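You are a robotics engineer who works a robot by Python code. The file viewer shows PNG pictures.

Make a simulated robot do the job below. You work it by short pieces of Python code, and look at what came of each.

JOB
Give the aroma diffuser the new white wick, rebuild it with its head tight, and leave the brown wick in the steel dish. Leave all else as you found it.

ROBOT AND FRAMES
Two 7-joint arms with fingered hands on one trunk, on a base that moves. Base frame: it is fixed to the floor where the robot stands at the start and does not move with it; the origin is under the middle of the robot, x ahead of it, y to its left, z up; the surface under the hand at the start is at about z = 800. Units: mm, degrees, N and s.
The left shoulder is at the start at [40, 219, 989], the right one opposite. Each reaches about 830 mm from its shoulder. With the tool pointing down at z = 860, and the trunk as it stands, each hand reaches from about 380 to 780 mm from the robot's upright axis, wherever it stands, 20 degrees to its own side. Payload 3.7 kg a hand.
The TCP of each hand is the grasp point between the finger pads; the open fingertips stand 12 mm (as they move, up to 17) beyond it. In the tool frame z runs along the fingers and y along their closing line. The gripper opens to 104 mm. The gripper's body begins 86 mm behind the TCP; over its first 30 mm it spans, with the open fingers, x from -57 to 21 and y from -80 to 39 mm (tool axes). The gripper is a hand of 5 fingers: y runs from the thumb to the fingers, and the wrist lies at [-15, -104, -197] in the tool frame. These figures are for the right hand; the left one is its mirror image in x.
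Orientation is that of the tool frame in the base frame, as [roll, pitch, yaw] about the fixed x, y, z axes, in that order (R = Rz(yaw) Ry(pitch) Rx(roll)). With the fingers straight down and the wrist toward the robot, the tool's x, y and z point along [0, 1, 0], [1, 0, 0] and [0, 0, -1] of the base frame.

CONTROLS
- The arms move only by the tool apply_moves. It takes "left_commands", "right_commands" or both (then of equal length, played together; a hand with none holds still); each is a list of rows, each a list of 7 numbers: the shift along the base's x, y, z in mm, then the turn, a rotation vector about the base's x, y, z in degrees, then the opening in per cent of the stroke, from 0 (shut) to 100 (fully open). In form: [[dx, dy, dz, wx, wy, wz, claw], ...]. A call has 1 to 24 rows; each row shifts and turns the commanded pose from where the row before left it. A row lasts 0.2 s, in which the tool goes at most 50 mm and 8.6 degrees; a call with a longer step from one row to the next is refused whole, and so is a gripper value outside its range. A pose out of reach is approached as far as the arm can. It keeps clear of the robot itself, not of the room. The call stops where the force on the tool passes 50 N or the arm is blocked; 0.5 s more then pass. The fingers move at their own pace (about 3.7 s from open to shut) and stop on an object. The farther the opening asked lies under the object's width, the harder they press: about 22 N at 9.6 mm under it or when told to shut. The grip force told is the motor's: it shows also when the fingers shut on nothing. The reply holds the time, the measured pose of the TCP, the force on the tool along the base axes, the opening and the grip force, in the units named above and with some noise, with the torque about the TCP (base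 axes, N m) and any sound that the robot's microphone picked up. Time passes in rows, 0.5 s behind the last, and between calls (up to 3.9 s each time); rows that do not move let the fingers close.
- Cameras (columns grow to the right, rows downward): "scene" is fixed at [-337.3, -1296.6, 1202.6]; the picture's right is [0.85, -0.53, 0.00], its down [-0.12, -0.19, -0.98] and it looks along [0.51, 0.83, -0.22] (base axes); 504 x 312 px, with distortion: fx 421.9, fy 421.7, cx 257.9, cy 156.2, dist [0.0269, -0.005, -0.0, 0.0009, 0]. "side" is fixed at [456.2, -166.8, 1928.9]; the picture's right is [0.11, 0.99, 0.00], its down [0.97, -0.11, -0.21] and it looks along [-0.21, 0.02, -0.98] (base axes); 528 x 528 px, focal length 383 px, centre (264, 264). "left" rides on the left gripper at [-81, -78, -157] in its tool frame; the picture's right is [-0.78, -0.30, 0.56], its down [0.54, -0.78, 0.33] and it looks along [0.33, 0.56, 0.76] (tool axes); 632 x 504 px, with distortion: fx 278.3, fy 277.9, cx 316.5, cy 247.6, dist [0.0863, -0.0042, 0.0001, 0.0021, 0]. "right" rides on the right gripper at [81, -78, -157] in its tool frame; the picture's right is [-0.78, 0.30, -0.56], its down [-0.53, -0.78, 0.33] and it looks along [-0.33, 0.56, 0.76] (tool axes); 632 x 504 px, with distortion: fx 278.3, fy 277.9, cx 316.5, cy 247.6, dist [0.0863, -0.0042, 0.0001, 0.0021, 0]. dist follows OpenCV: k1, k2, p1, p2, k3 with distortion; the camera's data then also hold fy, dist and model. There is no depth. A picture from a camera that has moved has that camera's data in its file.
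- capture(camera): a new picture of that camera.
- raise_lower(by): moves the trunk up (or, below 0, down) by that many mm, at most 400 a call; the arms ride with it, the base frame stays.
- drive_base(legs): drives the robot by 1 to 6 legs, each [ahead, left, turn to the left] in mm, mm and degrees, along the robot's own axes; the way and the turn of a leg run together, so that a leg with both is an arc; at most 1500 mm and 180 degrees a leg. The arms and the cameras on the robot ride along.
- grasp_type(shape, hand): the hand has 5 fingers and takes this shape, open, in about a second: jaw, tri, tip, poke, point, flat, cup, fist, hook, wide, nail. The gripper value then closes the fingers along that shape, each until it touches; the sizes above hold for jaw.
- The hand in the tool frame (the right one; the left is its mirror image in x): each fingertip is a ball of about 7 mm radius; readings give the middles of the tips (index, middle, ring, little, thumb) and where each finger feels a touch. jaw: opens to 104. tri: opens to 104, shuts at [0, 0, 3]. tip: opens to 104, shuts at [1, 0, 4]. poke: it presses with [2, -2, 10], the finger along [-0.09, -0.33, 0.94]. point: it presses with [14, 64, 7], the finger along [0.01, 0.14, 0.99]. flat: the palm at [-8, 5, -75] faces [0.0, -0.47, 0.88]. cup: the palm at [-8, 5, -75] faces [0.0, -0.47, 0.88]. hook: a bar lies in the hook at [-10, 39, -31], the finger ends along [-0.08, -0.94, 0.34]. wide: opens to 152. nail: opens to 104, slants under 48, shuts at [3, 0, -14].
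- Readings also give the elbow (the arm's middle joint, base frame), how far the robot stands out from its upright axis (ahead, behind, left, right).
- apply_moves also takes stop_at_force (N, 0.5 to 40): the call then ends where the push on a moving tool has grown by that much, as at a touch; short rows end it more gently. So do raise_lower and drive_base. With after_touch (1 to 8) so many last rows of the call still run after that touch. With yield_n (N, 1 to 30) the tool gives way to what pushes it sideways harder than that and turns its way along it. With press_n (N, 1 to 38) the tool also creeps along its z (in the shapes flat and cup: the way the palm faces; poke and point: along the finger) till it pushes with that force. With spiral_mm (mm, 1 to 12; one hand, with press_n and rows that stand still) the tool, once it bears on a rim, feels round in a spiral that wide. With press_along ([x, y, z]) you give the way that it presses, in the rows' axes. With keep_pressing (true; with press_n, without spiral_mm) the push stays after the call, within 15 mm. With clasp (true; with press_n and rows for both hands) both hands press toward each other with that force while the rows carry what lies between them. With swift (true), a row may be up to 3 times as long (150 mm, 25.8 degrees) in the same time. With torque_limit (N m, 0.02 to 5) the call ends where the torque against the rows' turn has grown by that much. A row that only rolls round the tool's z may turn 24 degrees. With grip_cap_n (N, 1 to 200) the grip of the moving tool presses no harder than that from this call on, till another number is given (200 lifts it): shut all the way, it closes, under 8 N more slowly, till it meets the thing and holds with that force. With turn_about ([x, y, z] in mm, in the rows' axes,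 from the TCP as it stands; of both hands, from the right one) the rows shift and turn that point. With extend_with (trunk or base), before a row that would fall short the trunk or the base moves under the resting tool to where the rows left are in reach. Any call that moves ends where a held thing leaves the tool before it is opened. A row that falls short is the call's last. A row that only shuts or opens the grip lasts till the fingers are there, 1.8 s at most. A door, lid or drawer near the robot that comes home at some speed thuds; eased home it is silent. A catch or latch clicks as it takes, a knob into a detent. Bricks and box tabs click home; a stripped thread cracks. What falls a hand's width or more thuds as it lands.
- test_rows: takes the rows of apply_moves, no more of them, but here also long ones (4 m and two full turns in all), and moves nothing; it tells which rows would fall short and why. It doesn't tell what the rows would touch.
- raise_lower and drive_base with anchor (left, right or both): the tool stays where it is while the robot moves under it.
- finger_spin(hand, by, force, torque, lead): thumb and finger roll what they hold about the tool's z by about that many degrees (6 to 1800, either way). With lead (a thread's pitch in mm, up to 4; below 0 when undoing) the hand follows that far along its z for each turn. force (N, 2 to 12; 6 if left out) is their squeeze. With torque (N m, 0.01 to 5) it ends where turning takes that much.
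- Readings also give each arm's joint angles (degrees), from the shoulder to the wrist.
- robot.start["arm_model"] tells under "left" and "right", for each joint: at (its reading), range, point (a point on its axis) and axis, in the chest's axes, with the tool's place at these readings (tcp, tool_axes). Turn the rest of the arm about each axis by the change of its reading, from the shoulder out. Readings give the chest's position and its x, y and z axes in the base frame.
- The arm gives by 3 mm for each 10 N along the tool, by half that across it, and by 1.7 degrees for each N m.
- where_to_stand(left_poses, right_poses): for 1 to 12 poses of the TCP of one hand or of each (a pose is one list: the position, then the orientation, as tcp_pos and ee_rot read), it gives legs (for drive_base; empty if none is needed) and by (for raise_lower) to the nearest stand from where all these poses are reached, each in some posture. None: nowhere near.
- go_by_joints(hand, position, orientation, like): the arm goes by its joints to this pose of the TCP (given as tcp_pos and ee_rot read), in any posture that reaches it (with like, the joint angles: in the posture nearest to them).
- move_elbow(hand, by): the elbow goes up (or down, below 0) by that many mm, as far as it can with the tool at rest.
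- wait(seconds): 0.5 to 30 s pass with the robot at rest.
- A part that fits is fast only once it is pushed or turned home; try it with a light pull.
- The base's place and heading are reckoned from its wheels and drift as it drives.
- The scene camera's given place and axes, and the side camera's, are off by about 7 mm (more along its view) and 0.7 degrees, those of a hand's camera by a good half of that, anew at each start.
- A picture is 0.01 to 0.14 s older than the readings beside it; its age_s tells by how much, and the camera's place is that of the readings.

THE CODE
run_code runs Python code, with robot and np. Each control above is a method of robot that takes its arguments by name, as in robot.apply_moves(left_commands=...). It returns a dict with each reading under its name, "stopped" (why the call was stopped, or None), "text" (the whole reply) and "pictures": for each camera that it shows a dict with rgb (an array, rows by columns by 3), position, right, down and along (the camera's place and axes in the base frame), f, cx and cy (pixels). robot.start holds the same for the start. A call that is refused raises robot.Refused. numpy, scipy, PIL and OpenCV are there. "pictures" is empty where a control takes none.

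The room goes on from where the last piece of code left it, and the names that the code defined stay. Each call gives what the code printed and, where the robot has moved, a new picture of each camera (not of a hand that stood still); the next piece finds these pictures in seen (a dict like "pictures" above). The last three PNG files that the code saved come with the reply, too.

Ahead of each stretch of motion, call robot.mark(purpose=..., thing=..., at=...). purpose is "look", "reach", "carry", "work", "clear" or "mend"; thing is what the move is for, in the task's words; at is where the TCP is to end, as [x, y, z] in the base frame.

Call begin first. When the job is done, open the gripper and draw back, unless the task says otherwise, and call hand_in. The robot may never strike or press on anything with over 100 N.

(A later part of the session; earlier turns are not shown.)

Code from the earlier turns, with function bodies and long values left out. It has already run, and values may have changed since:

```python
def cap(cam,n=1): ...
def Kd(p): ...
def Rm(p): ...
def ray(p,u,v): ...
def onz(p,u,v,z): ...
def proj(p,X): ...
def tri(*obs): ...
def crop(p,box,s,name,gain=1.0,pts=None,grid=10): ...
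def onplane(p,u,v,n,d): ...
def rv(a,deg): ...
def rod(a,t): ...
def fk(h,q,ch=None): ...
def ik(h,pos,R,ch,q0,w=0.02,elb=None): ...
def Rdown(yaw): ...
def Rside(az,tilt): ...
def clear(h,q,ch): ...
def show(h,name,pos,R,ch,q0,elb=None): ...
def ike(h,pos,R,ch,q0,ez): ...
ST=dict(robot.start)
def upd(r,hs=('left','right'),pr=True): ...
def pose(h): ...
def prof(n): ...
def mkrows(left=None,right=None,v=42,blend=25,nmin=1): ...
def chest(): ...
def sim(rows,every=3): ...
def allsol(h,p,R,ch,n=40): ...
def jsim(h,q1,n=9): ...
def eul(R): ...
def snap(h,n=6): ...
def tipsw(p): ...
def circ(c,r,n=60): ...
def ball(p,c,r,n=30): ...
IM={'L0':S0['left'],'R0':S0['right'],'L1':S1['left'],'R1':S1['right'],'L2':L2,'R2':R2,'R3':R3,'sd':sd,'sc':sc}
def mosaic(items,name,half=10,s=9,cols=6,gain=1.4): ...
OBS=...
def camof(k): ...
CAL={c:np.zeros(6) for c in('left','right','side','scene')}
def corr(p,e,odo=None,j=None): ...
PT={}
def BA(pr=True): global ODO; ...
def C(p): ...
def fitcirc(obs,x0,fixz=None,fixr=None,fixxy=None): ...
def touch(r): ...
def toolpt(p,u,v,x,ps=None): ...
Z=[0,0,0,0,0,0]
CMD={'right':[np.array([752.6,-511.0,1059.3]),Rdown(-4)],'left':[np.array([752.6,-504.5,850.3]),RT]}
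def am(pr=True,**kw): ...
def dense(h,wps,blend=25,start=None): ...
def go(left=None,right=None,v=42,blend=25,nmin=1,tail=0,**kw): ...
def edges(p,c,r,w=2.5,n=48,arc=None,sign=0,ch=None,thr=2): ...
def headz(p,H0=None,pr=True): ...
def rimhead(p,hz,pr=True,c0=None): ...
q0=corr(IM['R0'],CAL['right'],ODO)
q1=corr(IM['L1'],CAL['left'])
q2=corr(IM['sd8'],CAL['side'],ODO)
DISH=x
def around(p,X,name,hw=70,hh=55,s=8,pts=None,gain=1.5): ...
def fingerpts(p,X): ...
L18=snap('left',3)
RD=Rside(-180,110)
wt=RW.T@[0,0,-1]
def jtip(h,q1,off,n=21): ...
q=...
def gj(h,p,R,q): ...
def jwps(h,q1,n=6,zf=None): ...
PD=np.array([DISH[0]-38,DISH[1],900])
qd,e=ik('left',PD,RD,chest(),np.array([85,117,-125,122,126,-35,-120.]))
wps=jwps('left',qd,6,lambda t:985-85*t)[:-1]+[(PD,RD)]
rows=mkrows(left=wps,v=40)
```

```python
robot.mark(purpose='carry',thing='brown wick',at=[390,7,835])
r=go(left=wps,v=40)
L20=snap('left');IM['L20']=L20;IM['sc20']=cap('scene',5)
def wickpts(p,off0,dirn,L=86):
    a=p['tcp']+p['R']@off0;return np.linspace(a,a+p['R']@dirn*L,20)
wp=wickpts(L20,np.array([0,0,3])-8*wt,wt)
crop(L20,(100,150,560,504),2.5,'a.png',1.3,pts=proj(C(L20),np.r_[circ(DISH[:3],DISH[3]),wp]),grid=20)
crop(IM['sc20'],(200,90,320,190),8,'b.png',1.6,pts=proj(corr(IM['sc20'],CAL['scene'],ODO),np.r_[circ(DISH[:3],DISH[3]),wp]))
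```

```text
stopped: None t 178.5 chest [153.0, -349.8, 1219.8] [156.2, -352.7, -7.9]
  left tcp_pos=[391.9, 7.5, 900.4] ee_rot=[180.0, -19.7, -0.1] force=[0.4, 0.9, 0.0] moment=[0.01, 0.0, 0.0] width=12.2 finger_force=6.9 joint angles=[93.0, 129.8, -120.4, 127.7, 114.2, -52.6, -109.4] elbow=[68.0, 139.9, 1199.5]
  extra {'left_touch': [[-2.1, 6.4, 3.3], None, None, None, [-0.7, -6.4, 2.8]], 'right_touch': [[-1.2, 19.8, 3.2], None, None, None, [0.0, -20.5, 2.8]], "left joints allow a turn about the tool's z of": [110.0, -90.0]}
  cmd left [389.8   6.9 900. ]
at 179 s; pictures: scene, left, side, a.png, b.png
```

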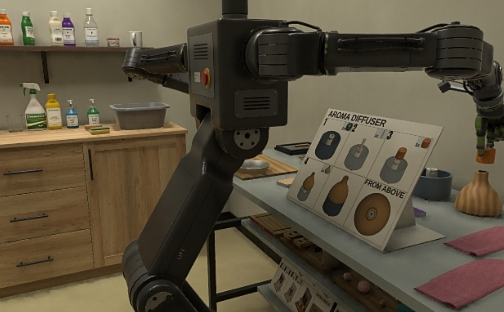

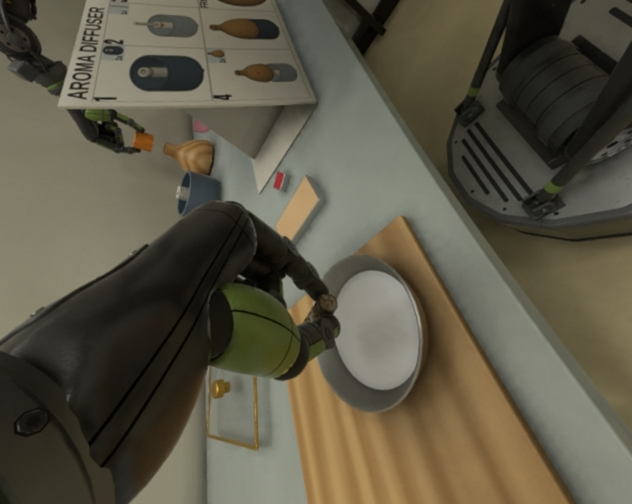

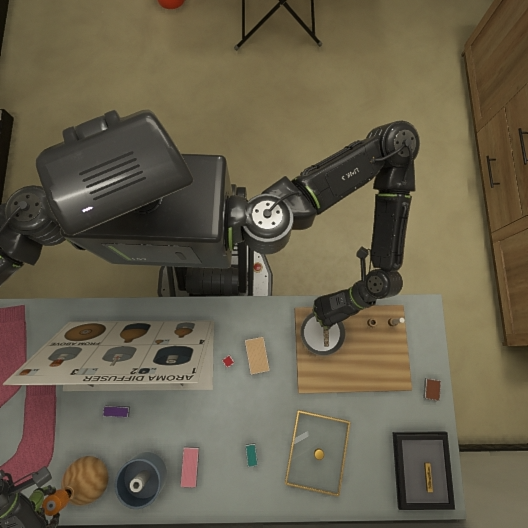

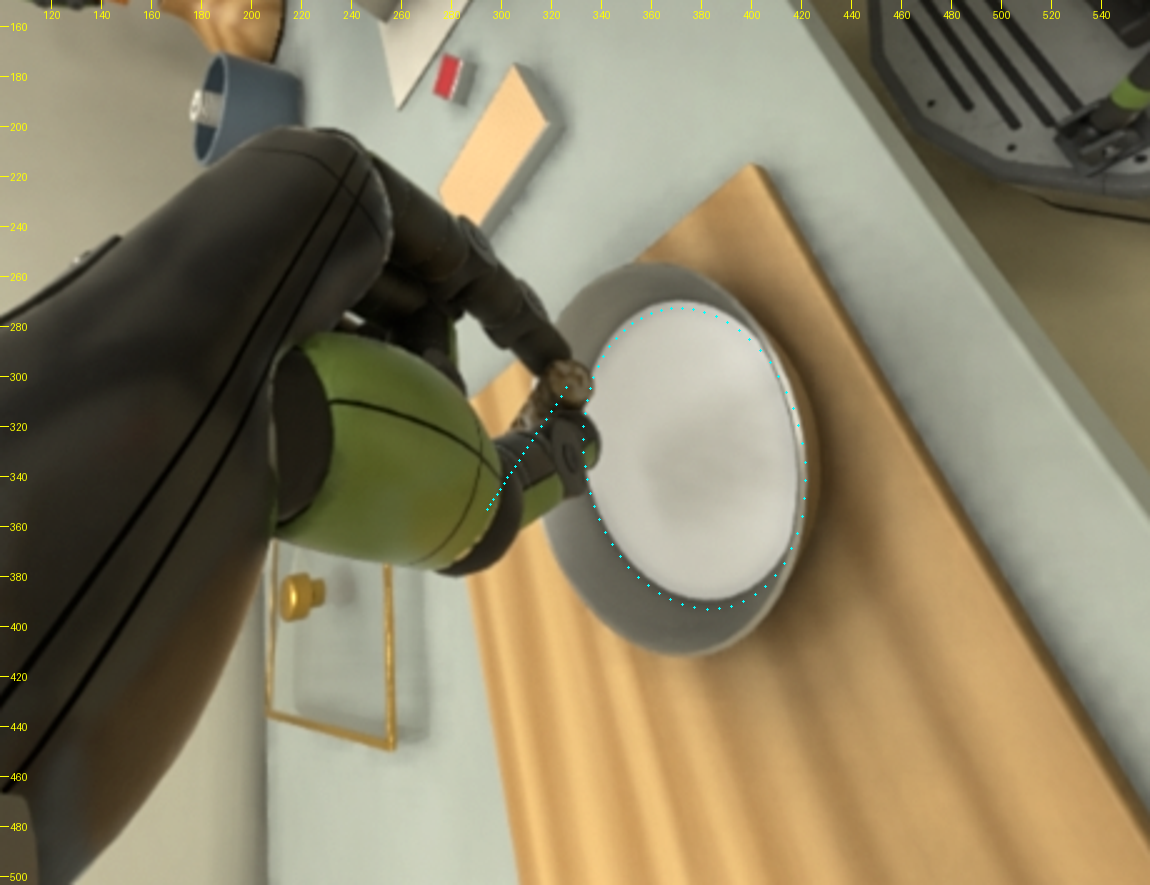

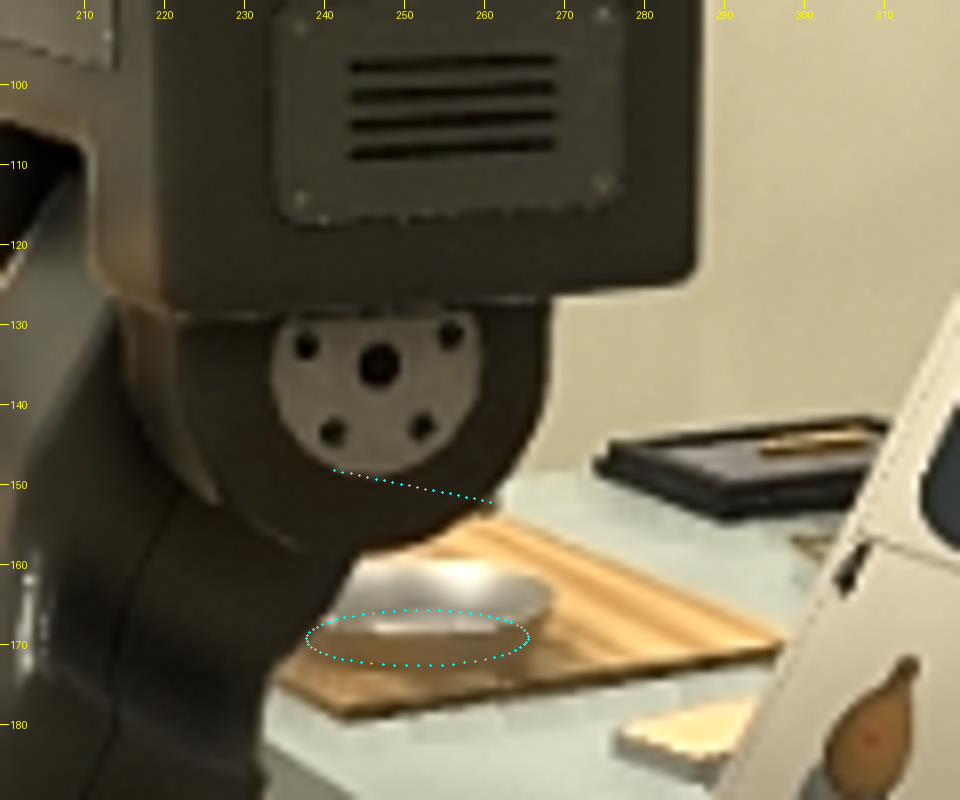

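```python
RD2=Rside(-180,118)
r=go(left=[([391.5,5.5,850],RD2,3)],v=18)
r=am(left_commands=[[0,0,-3,0,0,0,3]]*5,stop_at_force=2)
L21=snap('left');IM['L21']=L21
crop(L21,(100,150,560,504),2.5,'a.png',1.3,pts=proj(C(L21),np.r_[circ(DISH[:3],DISH[3]),wickpts(L21,np.array([0,0,3])-8*wt,wt)]),grid=20)
crop(cap('side',3),(280,280,420,380),7,'b.png',1.3)
```

```text
stopped: None t 179.9 chest [153.0, -349.8, 1220.0] [156.2, -352.7, -7.9]
  left tcp_pos=[393.1, 6.3, 849.1] ee_rot=[179.5, -27.9, 0.0] force=[0.7, 0.0, -0.4] moment=[0.0, -0.04, 0.0] width=13.0 finger_force=6.6 joint angles=[101.0, 133.3, -135.5, 122.9, 112.8, -45.1, -124.4] elbow=[54.4, 127.9, 1169.0]
  extra {'left_touch': [[-1.9, 6.4, 4.1], None, None, None, [-0.7, -7.1, 2.8]], 'right_touch': [[-0.7, 20.0, 2.9], None, None, None, [0.4, -21.7, 3.6]], "left joints allow a turn about the tool's z of": [120.0, -50.0]}
  cmd left [391.5   5.5 850. ]
stopped: None t 181.3 chest [153.0, -349.8, 1220.0] [156.2, -352.7, -7.9]
  left tcp_pos=[392.8, 5.4, 833.8] ee_rot=[179.6, -27.9, -0.1] force=[0.0, 1.0, -0.4] moment=[0.03, -0.04, -0.02] width=13.0 finger_force=6.9 joint angles=[102.9, 132.4, -139.0, 121.0, 112.4, -43.7, -125.8] elbow=[61.3, 131.2, 1157.9]
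  extra {'left_touch': [[-1.9, 6.8, 4.4], None, None, None, [-1.2, -7.8, 3.0]], 'right_touch': [[-1.5, 19.8, 4.0], None, None, None, [0.3, -20.8, 3.3]], "left joints allow a turn about the tool's z of": [150.0, -40.0]}
  cmd left [391.5   5.5 835. ]
at 181 s; pictures: scene, left, side, a.png, b.png
```

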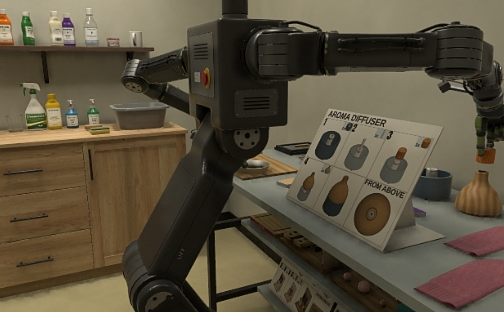

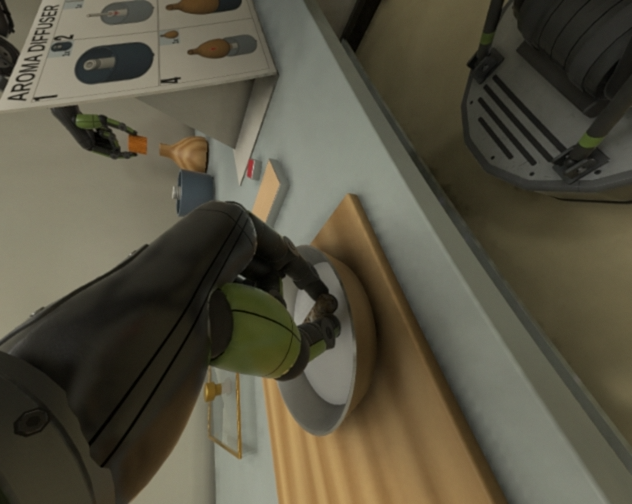

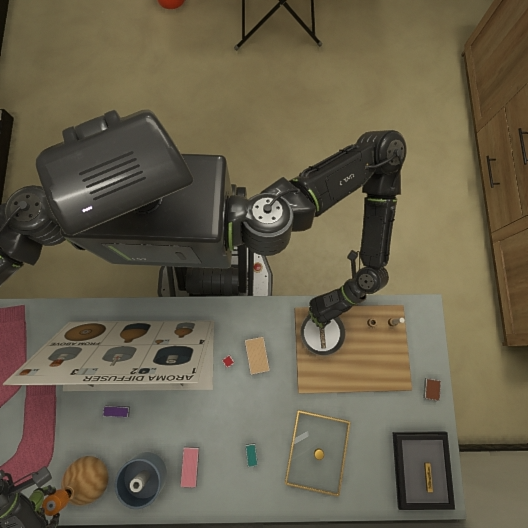

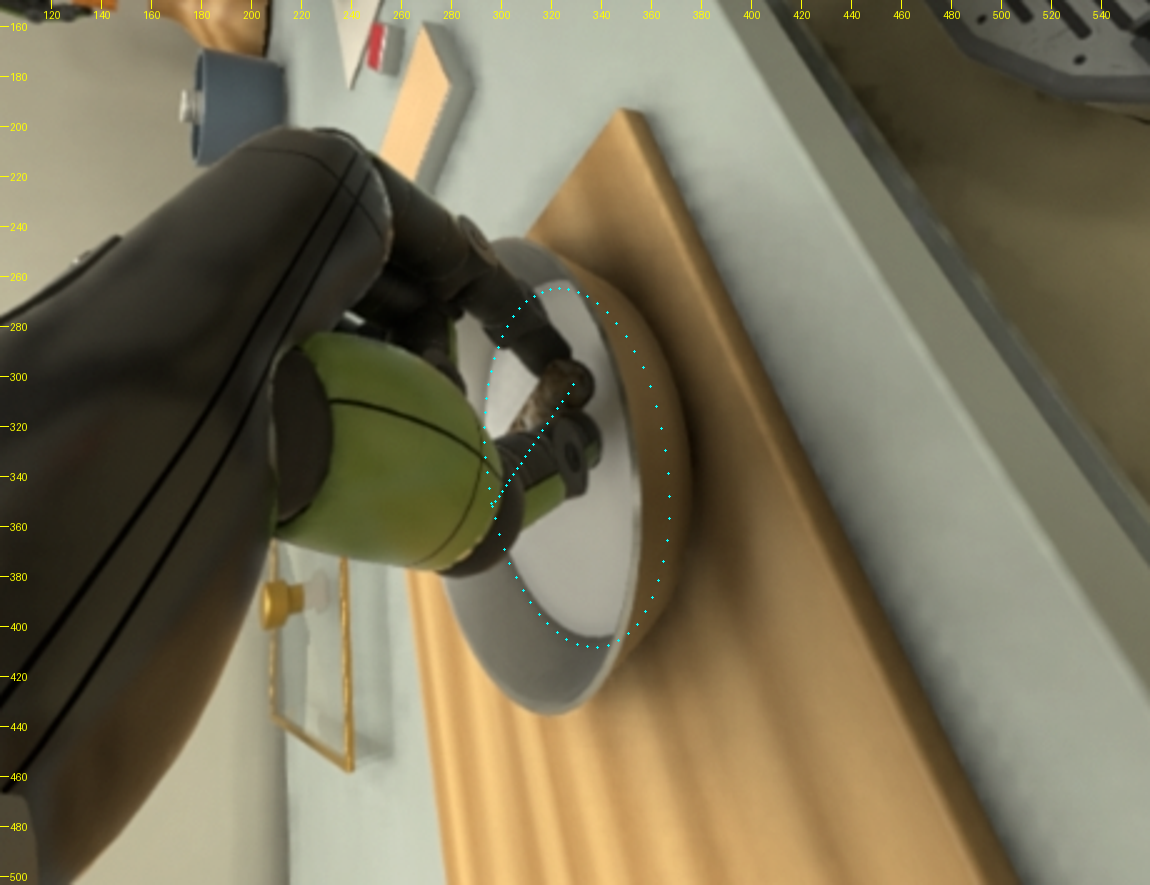

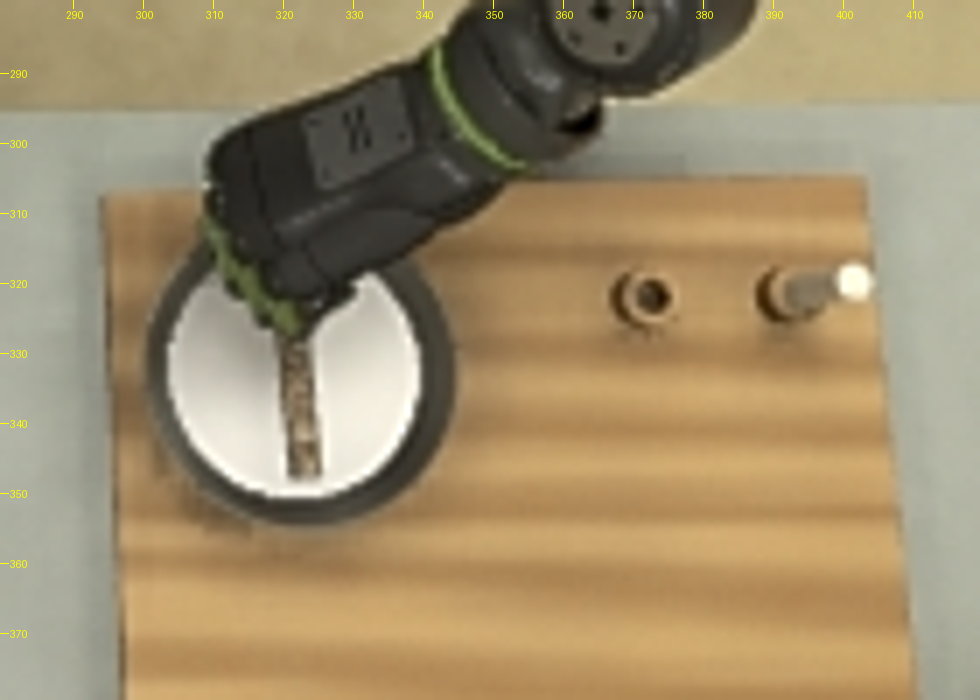

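```python
robot.mark(purpose='clear',thing='brown wick',at=[392,8,900])
r=am(left_commands=[Z+[28]])
RN=Rside(-140,82);WN=np.array([417.5,210,898.5])
wps=[([392,8,905],Rside(-175,110),34),([408,130,950],Rside(-152,92),42),(WN+[0,0,42],RN,45)]
sim(mkrows(left=wps,v=40),2)
```

```text
stopped: None t 182.6 chest [153.0, -349.8, 1220.0] [156.2, -352.7, -7.9]
  left tcp_pos=[392.6, 5.3, 833.9] ee_rot=[179.6, -27.9, -0.1] force=[0.8, -0.2, -0.4] moment=[0.02, 0.0, 0.03] width=31.6 finger_force=0.0 joint angles=[102.8, 132.5, -139.0, 121.1, 112.5, -43.7, -125.8] elbow=[56.9, 128.7, 1160.5]
  extra {'left_mean force': [0.07, 0.18, 0.03], 'right_mean force': [0.14, 0.13, -0.02], 'right_touch': [[-0.9, 20.2, 3.6], None, None, None, [-0.5, -20.3, 3.0]], "left joints allow a turn about the tool's z of": [150.0, -40.0]}
  cmd left [391.5   5.5 835. ]
left 0 [393.   6. 848.] 0.0 [ 101.  132. -136.  123.  112.  -45. -122.] [  60.  129. 1170.] (np.float64(348.0), 432)
left 2 [394.  18. 902.] 0.0 [  94.  131. -120.  127.  114.  -51. -106.] [  61.  134. 1199.] (np.float64(364.0), 447)
left 4 [401.  64. 925.] 0.0 [  92.  130. -112.  119.  120.  -58.  -97.] [  69.  139. 1209.] (np.float64(380.0), 477)
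left 6 [407. 115. 942.] 0.0 [  90.  126. -106.  109.  124.  -65.  -89.] [  87.  148. 1217.] (np.float64(380.0), 511)
left 8 [414. 173. 944.] 0.0 [  89.  120. -105.   92.  129.  -72.  -87.] [ 118.  161. 1218.] (np.float64(380.0), 554)
left 10 [419. 210. 939.] 0.0 [  90.  115. -107.   80.  133.  -76.  -86.] [ 145.  169. 1215.] (np.float64(380.0), 583)
every row is in reach
left fingertips at the last pose, as now bent (base frame): [[432.0, 193.0, 936.0], [428.0, 224.0, 986.0], [440.0, 237.0, 994.0], [448.0, 246.0, 998.0], [404.0, 228.0, 937.0]]
at 183 s; pictures: scene, left, side
```

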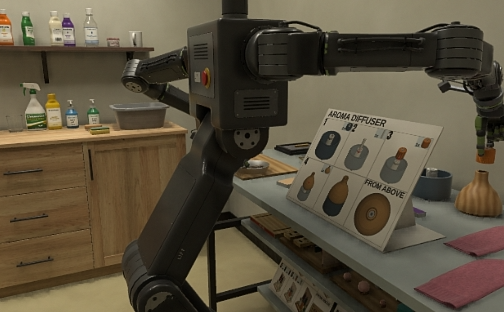

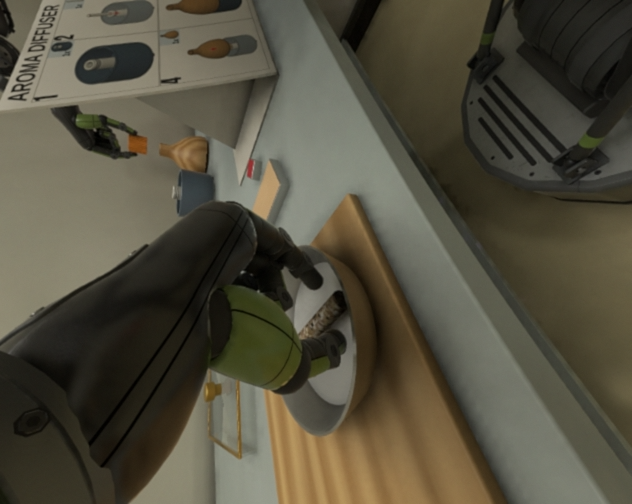

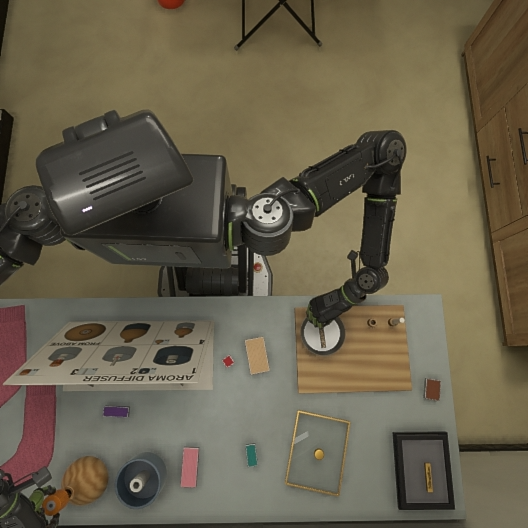

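```python
robot.mark(purpose='reach',thing='white wick',at=[417.5,210,895])
r=go(left=wps,v=40,blend=18)
L22=snap('left');IM['L22']=L22
m3=np.r_[circ(WN,7,20),circ([*WN[:2],835.7],13,30),circ(PT['ring2'],13,30)]
around(L22,WN-[0,0,30],'a.png',pts=m3,gain=1.1)
new=[]
for k in('L20','L21','L22'):
    for n in('bNR','bNL','bFL','t1','t2','t3','plf','plL','ring2','wick'):
        X=PT[n];p=C(IM[k])
        if (X-p['position'])@p['along']<30: continue
        u,v=proj(p,X)[0]
        if 5<u<627 and 5<v<499: new.append((k,n,u,v))
mosaic(new,'b.png',gain=1.2)
```

```text
stopped: None t 185.3 chest [152.3, -349.0, 1218.9] [156.2, -352.7, -7.9]
  left tcp_pos=[418.2, 210.2, 940.0] ee_rot=[179.4, 8.2, 40.2] force=[0.0, -0.6, -0.5] moment=[-0.03, -0.01, 0.02] width=46.5 finger_force=0.1 joint angles=[87.4, 115.3, -105.3, 80.8, 134.0, -75.2, -86.1] elbow=[140.8, 170.8, 1218.8]
  extra {'right_touch': [[-0.2, 20.4, 4.2], None, None, None, [-0.5, -20.3, 2.7]], "left joints allow a turn about the tool's z of": [110.0, -60.0]}
  cmd left [417.5 210.  940.5]
at 185 s; pictures: scene, left, side, a.png, b.png
```

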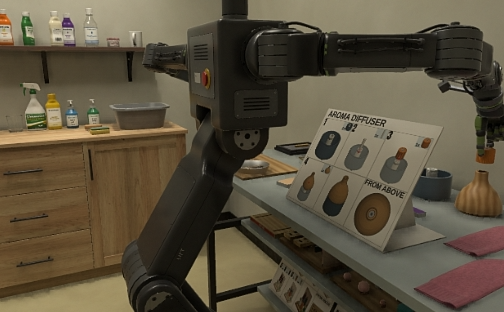

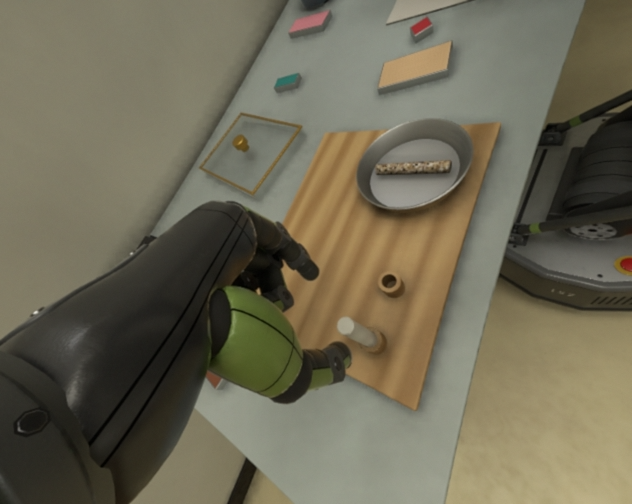

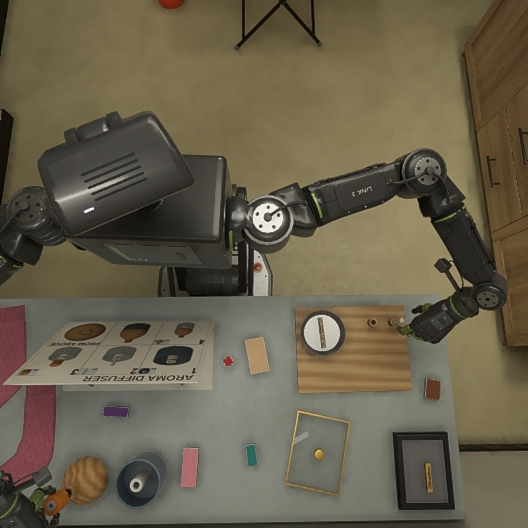

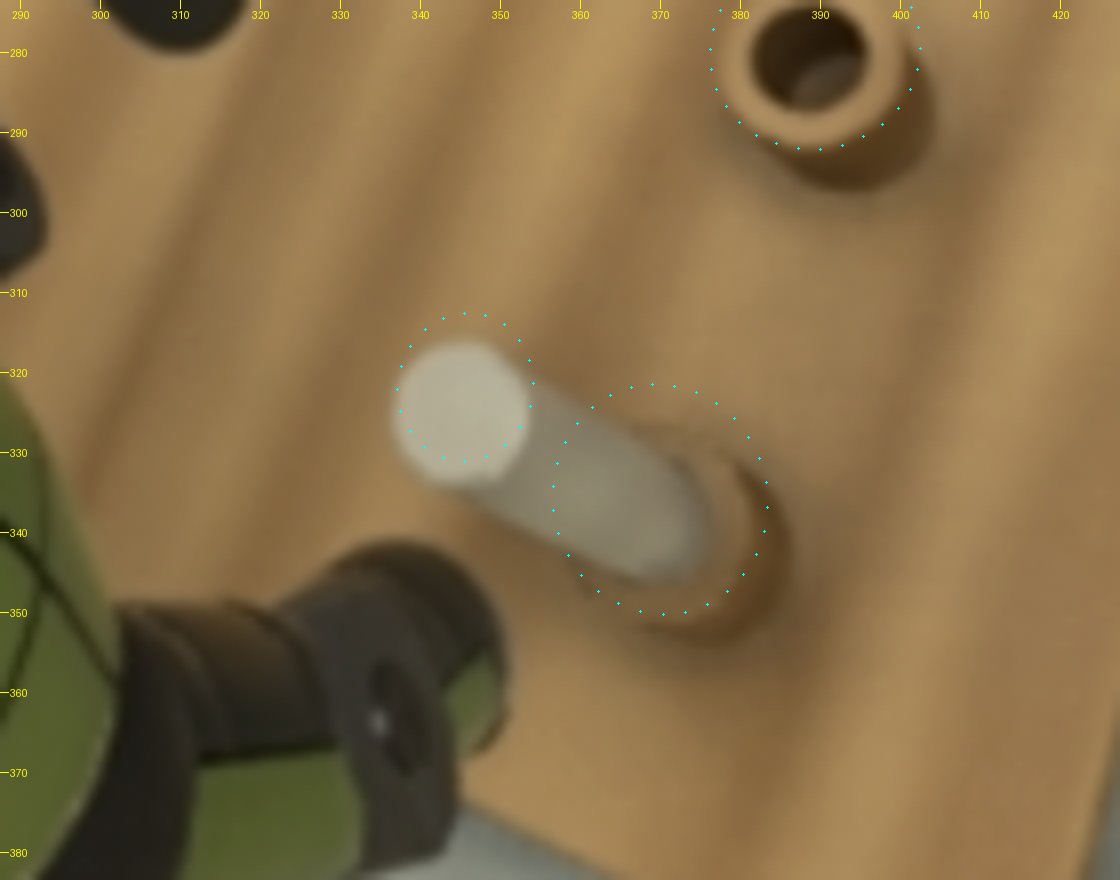

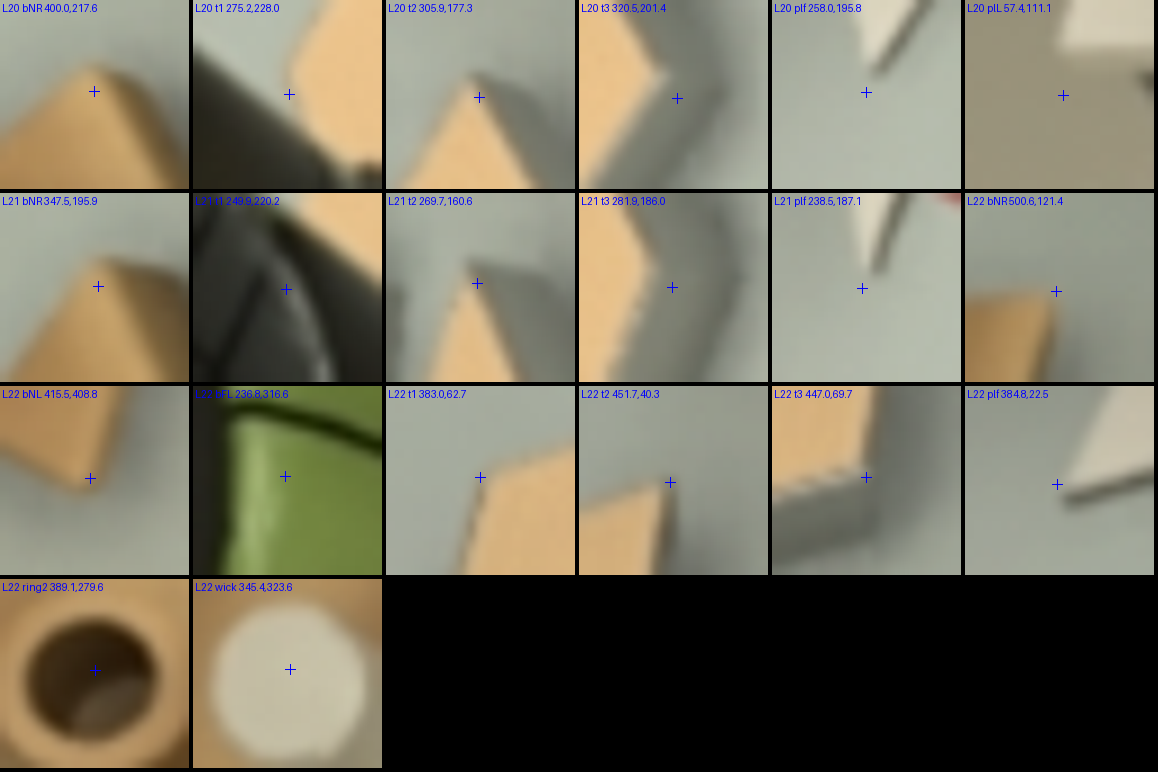

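```python
OBS+=[('L20','bNR',400,214.2),('L20','t1',274.9,225.8),('L20','t2',304.9,174.8),('L20','t3',319.3,198.9),('L20','plf',258.7,193.6),('L20','plL',56.7,106.3),
('L21','bNR',347.4,192.3),('L21','t2',268.9,158.2),('L21','t3',280,183.7),('L21','plf',239.2,185.4),
('L22','bNR',500.1,121.5),('L22','bNL',415.4,410.4),('L22','t1',383.4,62.6),('L22','t2',451.2,40),('L22','t3',447,69.5),('L22','plf',385.1,23.7),('L22','ring2',388.7,280.8),('L22','wick',345.2,325),
('L15','tube0',357.6,279),('R15','tube0',102.3,177.8),('L8','head0',380.6,253.5),('R8','head0',34.3,136),('R9','head0',292.3,302.3),('sd8','head0',132.1,488.4),
('L16','tube',348.1,322.6),('R16','tube',103.3,177.8),('L17','tube',318.1,318.2)]
BA(pr=('wick','ring2','tube','tube0','head0','neck','bNR'))
print(onz(C(L22),345.2,325,PT['wick'][2]),L22['tcp'])
```

```text
left [-1.48 -3.31  3.03 -0.23 -0.12 -0.15] [0.57 0.68 1.07 0.09 0.1  0.08]
right [ 1.62  5.16  0.34  0.05 -0.05 -0.05] [0.72 0.72 1.14 0.1  0.11 0.09]
side [-0.25 -6.01 -1.31  0.04 -0.14  0.62] [2.66 2.63 1.67 0.14 0.14 0.14]
scene [-3.   -5.18 -5.42  0.05  0.54 -0.14] [3.59 3.46 3.11 0.15 0.14 0.17]
odo [ 1.15 -1.49  0.14] tipoff [-0.3 -1.1  1.5]
bNR [346.8 -62.2 810.6] [0.7 0.9 0.9]
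head0 [ 752.2 -511.2  911.4] [0.9 0.7 0.9]
neck [ 752.3 -511.3  976.8] [0.9 0.7 0.9]
ring2 [411.8 153.1 834. ] [0.8 0.8 1.7]
tube [ 752.8 -511.1  884.7] [0.8 0.7 1.2]
tube0 [ 751.7 -511.   885. ] [0.9 0.8 1. ]
wick [416.1 212.6 897.2] [0.9 0.7 1.5]
L0 rms 0.07 max 0.1 [-0.09  0.1  -0.09  0.01  0.01 -0.02]
L1 rms 0.22 max 0.61 [-0.03  0.21 -0.07 -0.01  0.01 -0.07]
L15 rms 0.09 max 0.12 [ 0.29  0.05  0.14 -0.02  0.    0.  ]
L16 rms 0.13 max 0.19 [-0.32  0.06 -0.16  0.03 -0.   -0.  ]
L17 rms 0.1 max 0.13 [ 0.27 -0.06  0.14 -0.02 -0.    0.  ]
L2 rms 0.21 max 0.26 [ 0.15  0.1   0.06 -0.    0.01  0.02]
L20 rms 0.17 max 0.34 [ 0.27  0.35 -0.2   0.06 -0.02  0.05]
L21 rms 0.15 max 0.32 [ 0.01  0.09 -0.11  0.   -0.01 -0.  ]
L22 rms 0.18 max 0.35 [-0.24 -0.55  0.17 -0.05 -0.04  0.02]
L8 rms 0.04 max 0.06 [-0.15 -0.03 -0.1   0.01 -0.   -0.  ]
R0 rms 0.1 max 0.22 [ 0.21 -0.12  0.31 -0.01 -0.04  0.03]
R1 rms 0.26 max 0.67 [-0.35 -0.01 -0.2   0.02  0.04 -0.  ]
R15 rms 0.11 max 0.13 [-0.29 -0.05 -0.14  0.02  0.02  0.02]
R16 rms 0.02 max 0.02 [ 0.05 -0.01  0.02 -0.   -0.   -0.  ]
R2 rms 0.07 max 0.09 [-0.13 -0.13  0.    0.01 -0.01  0.  ]
R3 rms 0.19 max 0.51 [ 0.34 -0.    0.03 -0.03 -0.02 -0.04]
R8 rms 0.05 max 0.06 [ 0.22  0.01  0.12 -0.01 -0.01 -0.01]
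R9 rms 0.03 max 0.04 [-0.08 -0.04 -0.01  0.01 -0.    0.  ]
sc rms 0.29 max 0.83 [-0.04  0.01  0.07  0.    0.01 -0.  ]
sd rms 0.26 max 0.66 [-0.09 -0.05  0.04 -0.    0.02  0.  ]
sd8 rms 0.06 max 0.08 [ 0.01  0.05 -0.01  0.   -0.02  0.01]
tip R3 [0.  0.4]
tip R3 [-0.8 -0.2]
tip L2 [-0.3 -0.1]
tip L2 [-0.8 -0.6]
[416.36803715 213.50346276 897.20397935] [418.2 210.2 940. ]
at 185 s; pictures: none, as the robot has not moved
```

```python
CMD['left']=[np.array([418.1,210.2,940.1]),pose('left')[1]]
WN=np.array([416.4,213.3,897.2]);PG=WN-[0,0,7.3]-3.5*RN[:,2]
r=go(left=[(PG,RN,27)],v=15,tail=1)
L23=snap('left');IM['L23']=L23
tp=tipsw(L23);print(tp[[0,4]])
around(L23,WN-[0,0,20],'a.png',pts=np.r_[circ(WN,7,20),np.linspace(tp[0],tp[4],21),ball(C(L23),tp[0],7),ball(C(L23),tp[4],7)],gain=1.5)
```

```text
stopped: None t 186.8 chest [152.4, -349.1, 1218.9] [156.2, -352.7, -7.9]
  left tcp_pos=[418.4, 214.9, 893.5] ee_rot=[-179.9, 8.1, 39.7] force=[-0.3, -0.8, 1.2] moment=[0.02, -0.01, 0.02] width=26.2 finger_force=0.0 joint angles=[89.6, 111.9, -115.5, 76.6, 137.0, -70.2, -92.7] elbow=[163.7, 174.7, 1212.9]
  extra {'right_touch': [[-1.2, 19.7, 4.2], None, None, None, [0.5, -21.2, 3.2]], "left joints allow a turn about the tool's z of": [100.0, -60.0]}
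  cmd left [416.8 213.6 893.4]
[[431.05274535 198.76947218 889.50448912]
 [405.46181013 230.02914484 890.74823339]]
at 187 s; pictures: scene, left, side, a.png
```

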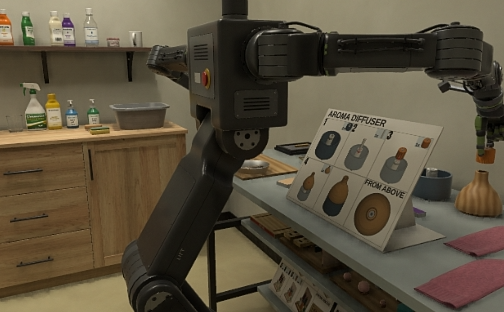

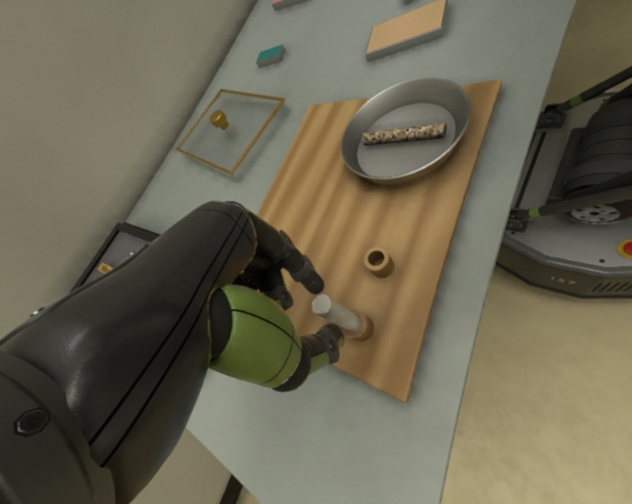

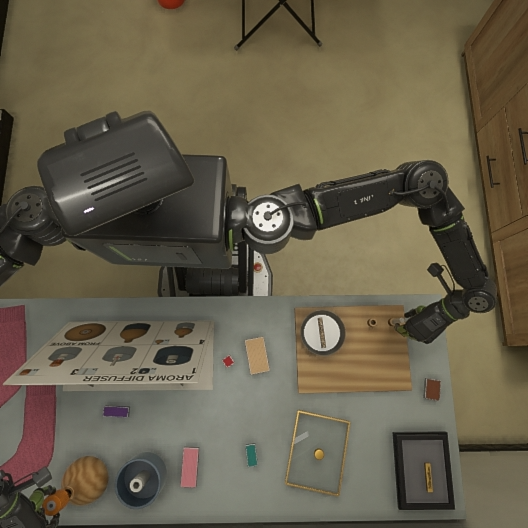

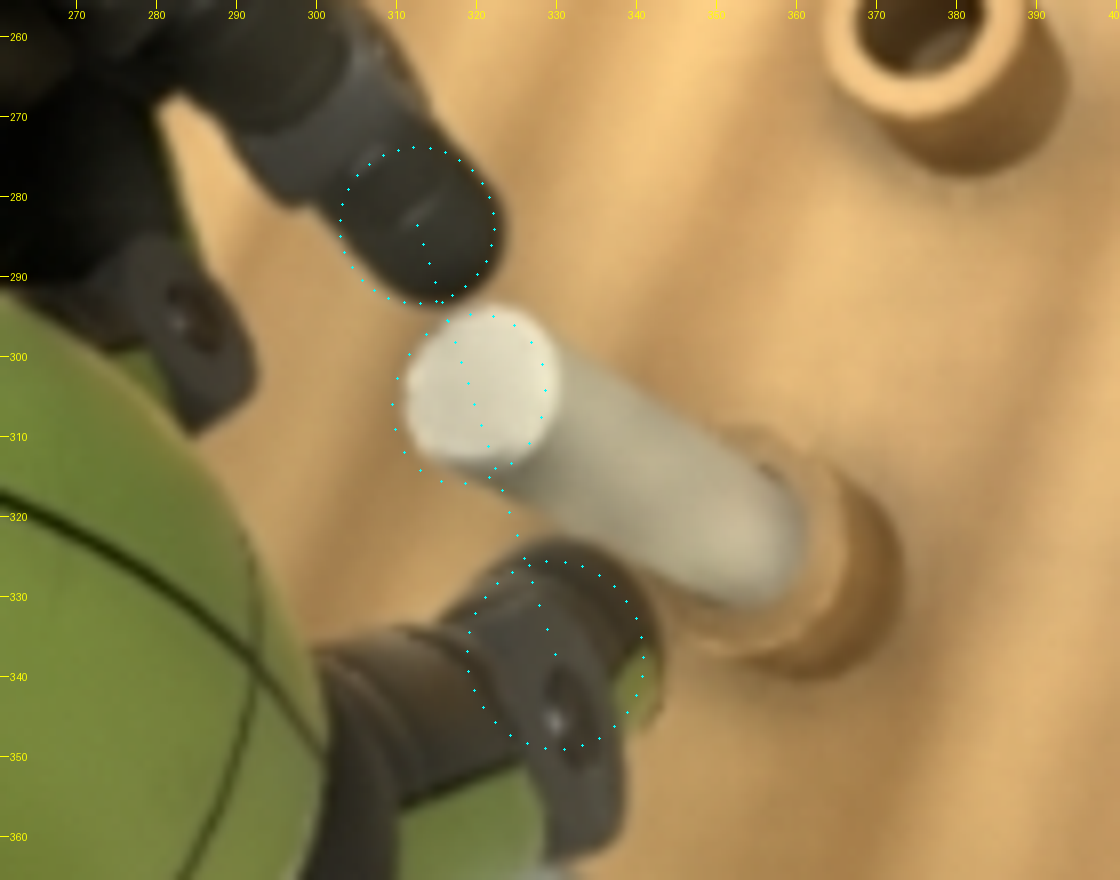

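```python
def predicted(k,names):
    out=[]
    for n in names:
        X=PT[n];p=C(IM[k])
        if (X-p['position'])@p['along']<30: continue
        u,v=proj(p,X)[0]
        if 3<u<629 and 3<v<501: out.append((k,n,u,v))
    return out
mosaic(predicted('L23',('bNR','bNL','bFR','t1','t3','ring2','wick'))+predicted('L22',('bFR',)),'b.png',gain=1.2,cols=4)
X=onz(C(L23),320.7,303.3,897.2);print(X,fingerpts(L23,X),fingerpts(L23,X-[0,0,7.3]))
print('brown for comparison',fingerpts(L18,onz(C(L18),327.2,302.2,903.8)-[0,0,7.5]))
```

```text
[415.61852744 211.81826706 897.2       ] [-4.58892158  0.58898498 -3.08521684] [-3.56034259  0.60159877  4.14194485]
brown for comparison [-2.04409203 -0.54016709  4.85790814]
at 187 s; pictures: b.png
```

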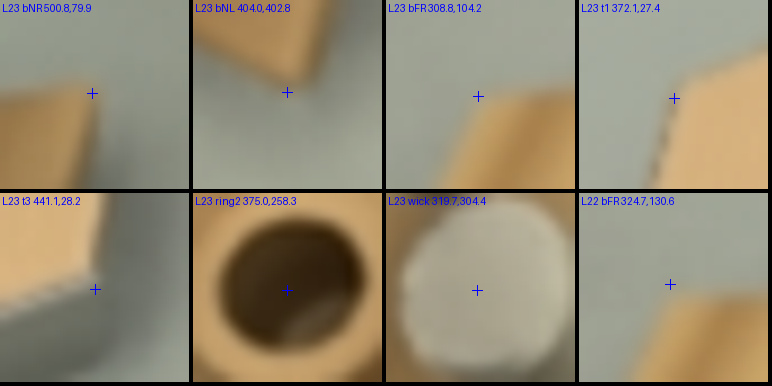

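```python
r=am(left_commands=[[-1.55,-2.3,0,0,0,0,23],Z+[20],Z+[3],Z+[3]],grip_cap_n=8);print(ST['left_fingertips'])
L24=snap('left');IM['L24']=L24
around(L24,WN-[0,0,20],'a.png',pts=circ(WN,7,20),gain=1.5)
```

```text
stopped: None t 189.0 chest [152.4, -349.0, 1218.9] [156.2, -352.7, -7.9]
  left tcp_pos=[416.3, 212.8, 892.8] ee_rot=[-179.9, 8.1, 39.7] force=[-0.6, -0.6, 0.2] moment=[-0.03, 0.01, -0.01] width=10.6 finger_force=7.8 joint angles=[89.4, 112.3, -115.4, 77.4, 136.8, -69.9, -92.5] elbow=[155.9, 169.9, 1212.1]
  extra {'left_mean force': [0.12, -0.09, 0.32], 'left_touch': [[-0.2, 5.7, 3.5], None, None, None, [0.3, -7.5, 1.7]], 'right_mean force': [-0.03, 0.14, -0.12], 'right_touch': [[-0.8, 19.9, 4.1], None, None, None, [0.2, -21.1, 3.0]], "left joints allow a turn about the tool's z of": [100.0, -60.0]}
  cmd left [415.2 211.3 893.4]
[[-1.2, 9.9, 4.0], [8.5, -3.0, -54.0], [25.0, -6.9, -61.8], [36.5, -7.7, -67.2], [-0.4, -14.5, 2.7]]
at 189 s; pictures: scene, left, side, a.png
```

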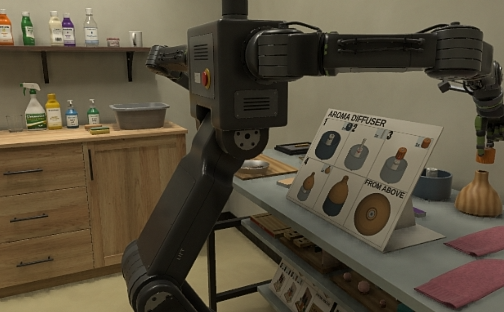

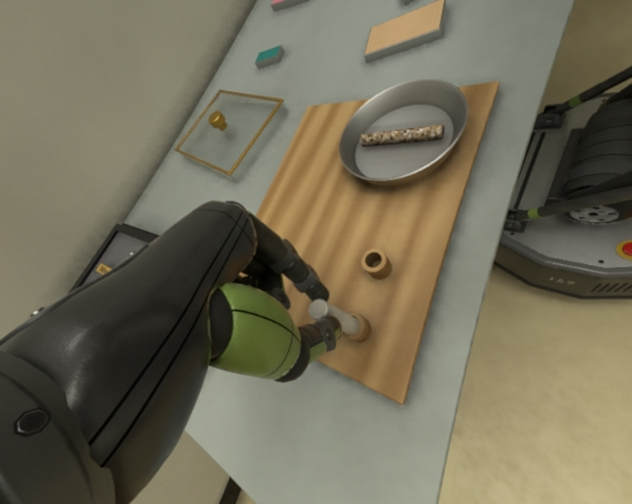

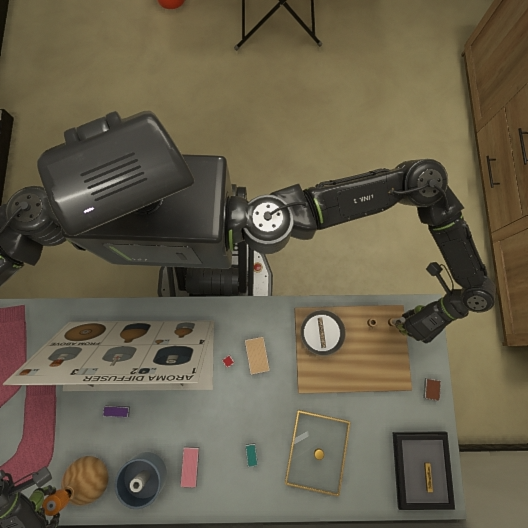

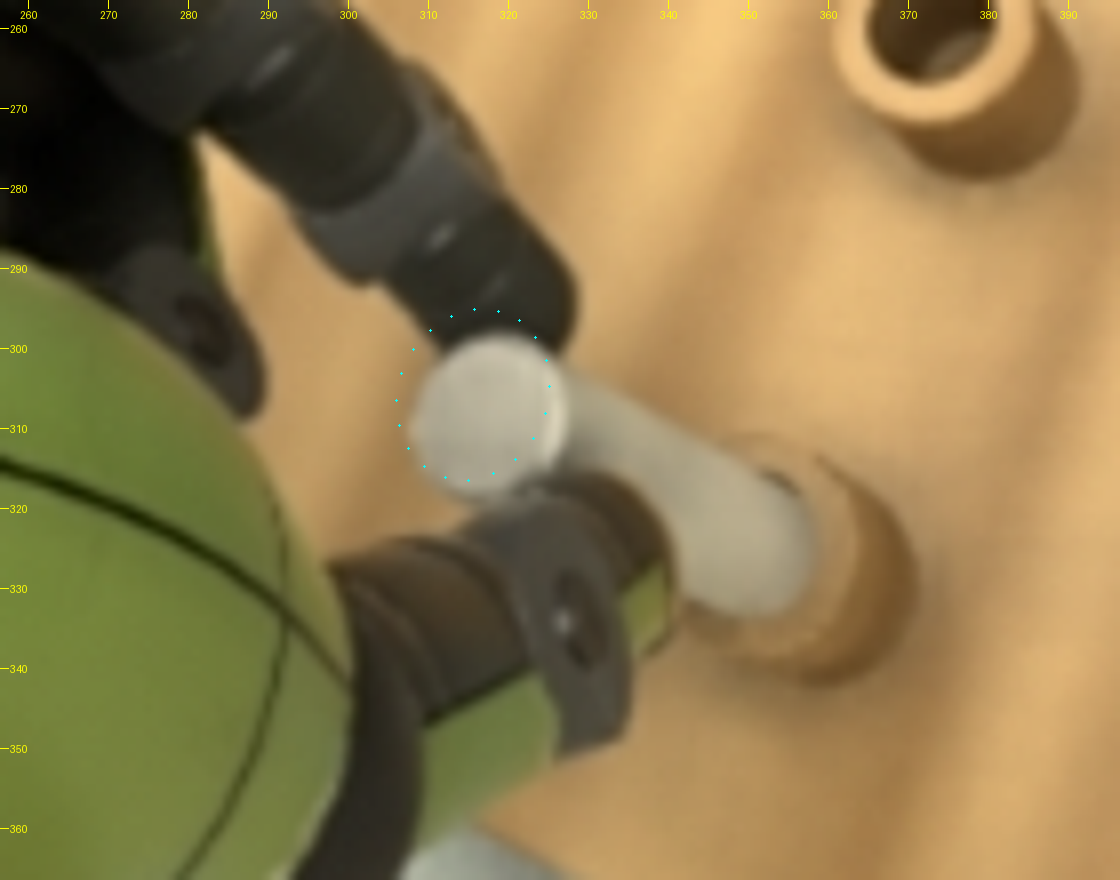

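```python
robot.mark(purpose='carry',thing='white wick',at=[753,-511,982])
r=am(left_commands=[[0,0,d,0,0,0,3] for d in(4,8,10,12,10)])
CMD['left'][0]=(CMD['left'][0]+pose('left')[0])/2
L25=snap('left');IM['L25']=L25
around(L25,L25['tcp']-[0,0,30],'a.png',gain=1.5)
RI=Rside(-140,82);PI=np.array([753.0,-510.8,986])
qi,e=ike('left',PI,RI,chest(),np.array([88,0,-105,55,85,-45,10.]),1215);print(qi.round(),e)
wps=jwps('left',qi,6,lambda t:np.interp(t,[0,.4,.8,1],[937,975,992,986]))[:-1]+[(PI,RI)]
sim(mkrows(left=wps,v=44),2)
```

```text
stopped: None t 190.5 chest [152.2, -349.1, 1218.9] [156.2, -352.7, -7.9]
  left tcp_pos=[417.1, 211.7, 936.3] ee_rot=[-179.9, 8.1, 39.7] force=[-0.1, 0.2, 0.3] moment=[0.02, 0.0, -0.02] width=10.6 finger_force=7.6 joint angles=[86.8, 115.1, -105.4, 80.5, 133.7, -75.1, -86.8] elbow=[143.3, 170.3, 1219.6]
  extra {'left_touch': [[0.1, 6.1, 3.8], None, None, None, [-0.2, -8.2, 1.6]], 'right_touch': [[-1.4, 20.2, 3.3], None, None, None, [0.1, -21.0, 3.1]], "left joints allow a turn about the tool's z of": [110.0, -60.0]}
  cmd left [415.2 211.3 937.4]
[ 90.   5. -99.  52. 100. -45.   6.] 6.0709978251405985e-05
left 0 [433. 206. 939.] 0.0 [  87.  112. -105.   80.  133.  -74.  -85.] [ 159.  173. 1221.] (np.float64(380.0), 573)
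left 2 [504. 181. 948.] 0.0 [  86.  102. -101.   78.  128.  -73.  -73.] [ 217.  179. 1220.] (np.float64(380.0), 527)
left 4 [576. 139. 959.] 0.0 [ 88.  91. -99.  76. 123. -72. -61.] [ 279.  173. 1217.] (np.float64(380.0), 472)
left 6 [642.  87. 968.] 0.0 [ 90.  79. -98.  73. 119. -71. -51.] [ 341.  155. 1217.] (np.float64(380.0), 419)
left 8 [695.  21. 975.] 0.0 [ 91.  69. -98.  71. 116. -68. -42.] [ 393.  128. 1219.] (np.float64(380.0), 364)
left 10 [738. -50. 980.] 0.0 [ 92.  58. -99.  68. 113. -65. -35.] [ 439.   92. 1222.] (np.float64(376.0), 315)
left 12 [ 768. -129.  984.] 0.0 [ 92.  48. -99.  65. 111. -61. -27.] [ 476.   50. 1225.] (np.float64(342.0), 270)
left 14 [ 786. -211.  987.] 0.0 [  92.   38. -100.   63.  110.  -58.  -19.] [ 504.    4. 1227.] (np.float64(314.0), 235)
left 16 [ 792. -295.  989.] 0.0 [  92.   29. -100.   60.  108.  -54.  -12.] [ 524.  -44. 1228.] (np.float64(281.0), 213)
left 18 [ 785. -379.  989.] 0.0 [  92.   19. -101.   58.  106.  -50.   -5.] [ 535.  -94. 1227.] (np.float64(241.0), 205)
left 20 [ 766. -461.  987.] 0.0 [  91.   11. -101.   56.  104.  -46.    2.] [ 539. -143. 1224.] (np.float64(205.0), 192)
left 22 [ 754. -511.  985.] 0.0 [  91.    4. -101.   52.  103.  -44.    4.] [ 536. -178. 1219.] (np.float64(185.0), 183)
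every row is in reach
left fingertips at the last pose, as now bent (base frame): [[758.0, -519.0, 982.0], [764.0, -499.0, 1044.0], [776.0, -486.0, 1048.0], [785.0, -477.0, 1051.0], [743.0, -500.0, 983.0]]
at 190 s; pictures: scene, left, side, a.png
```

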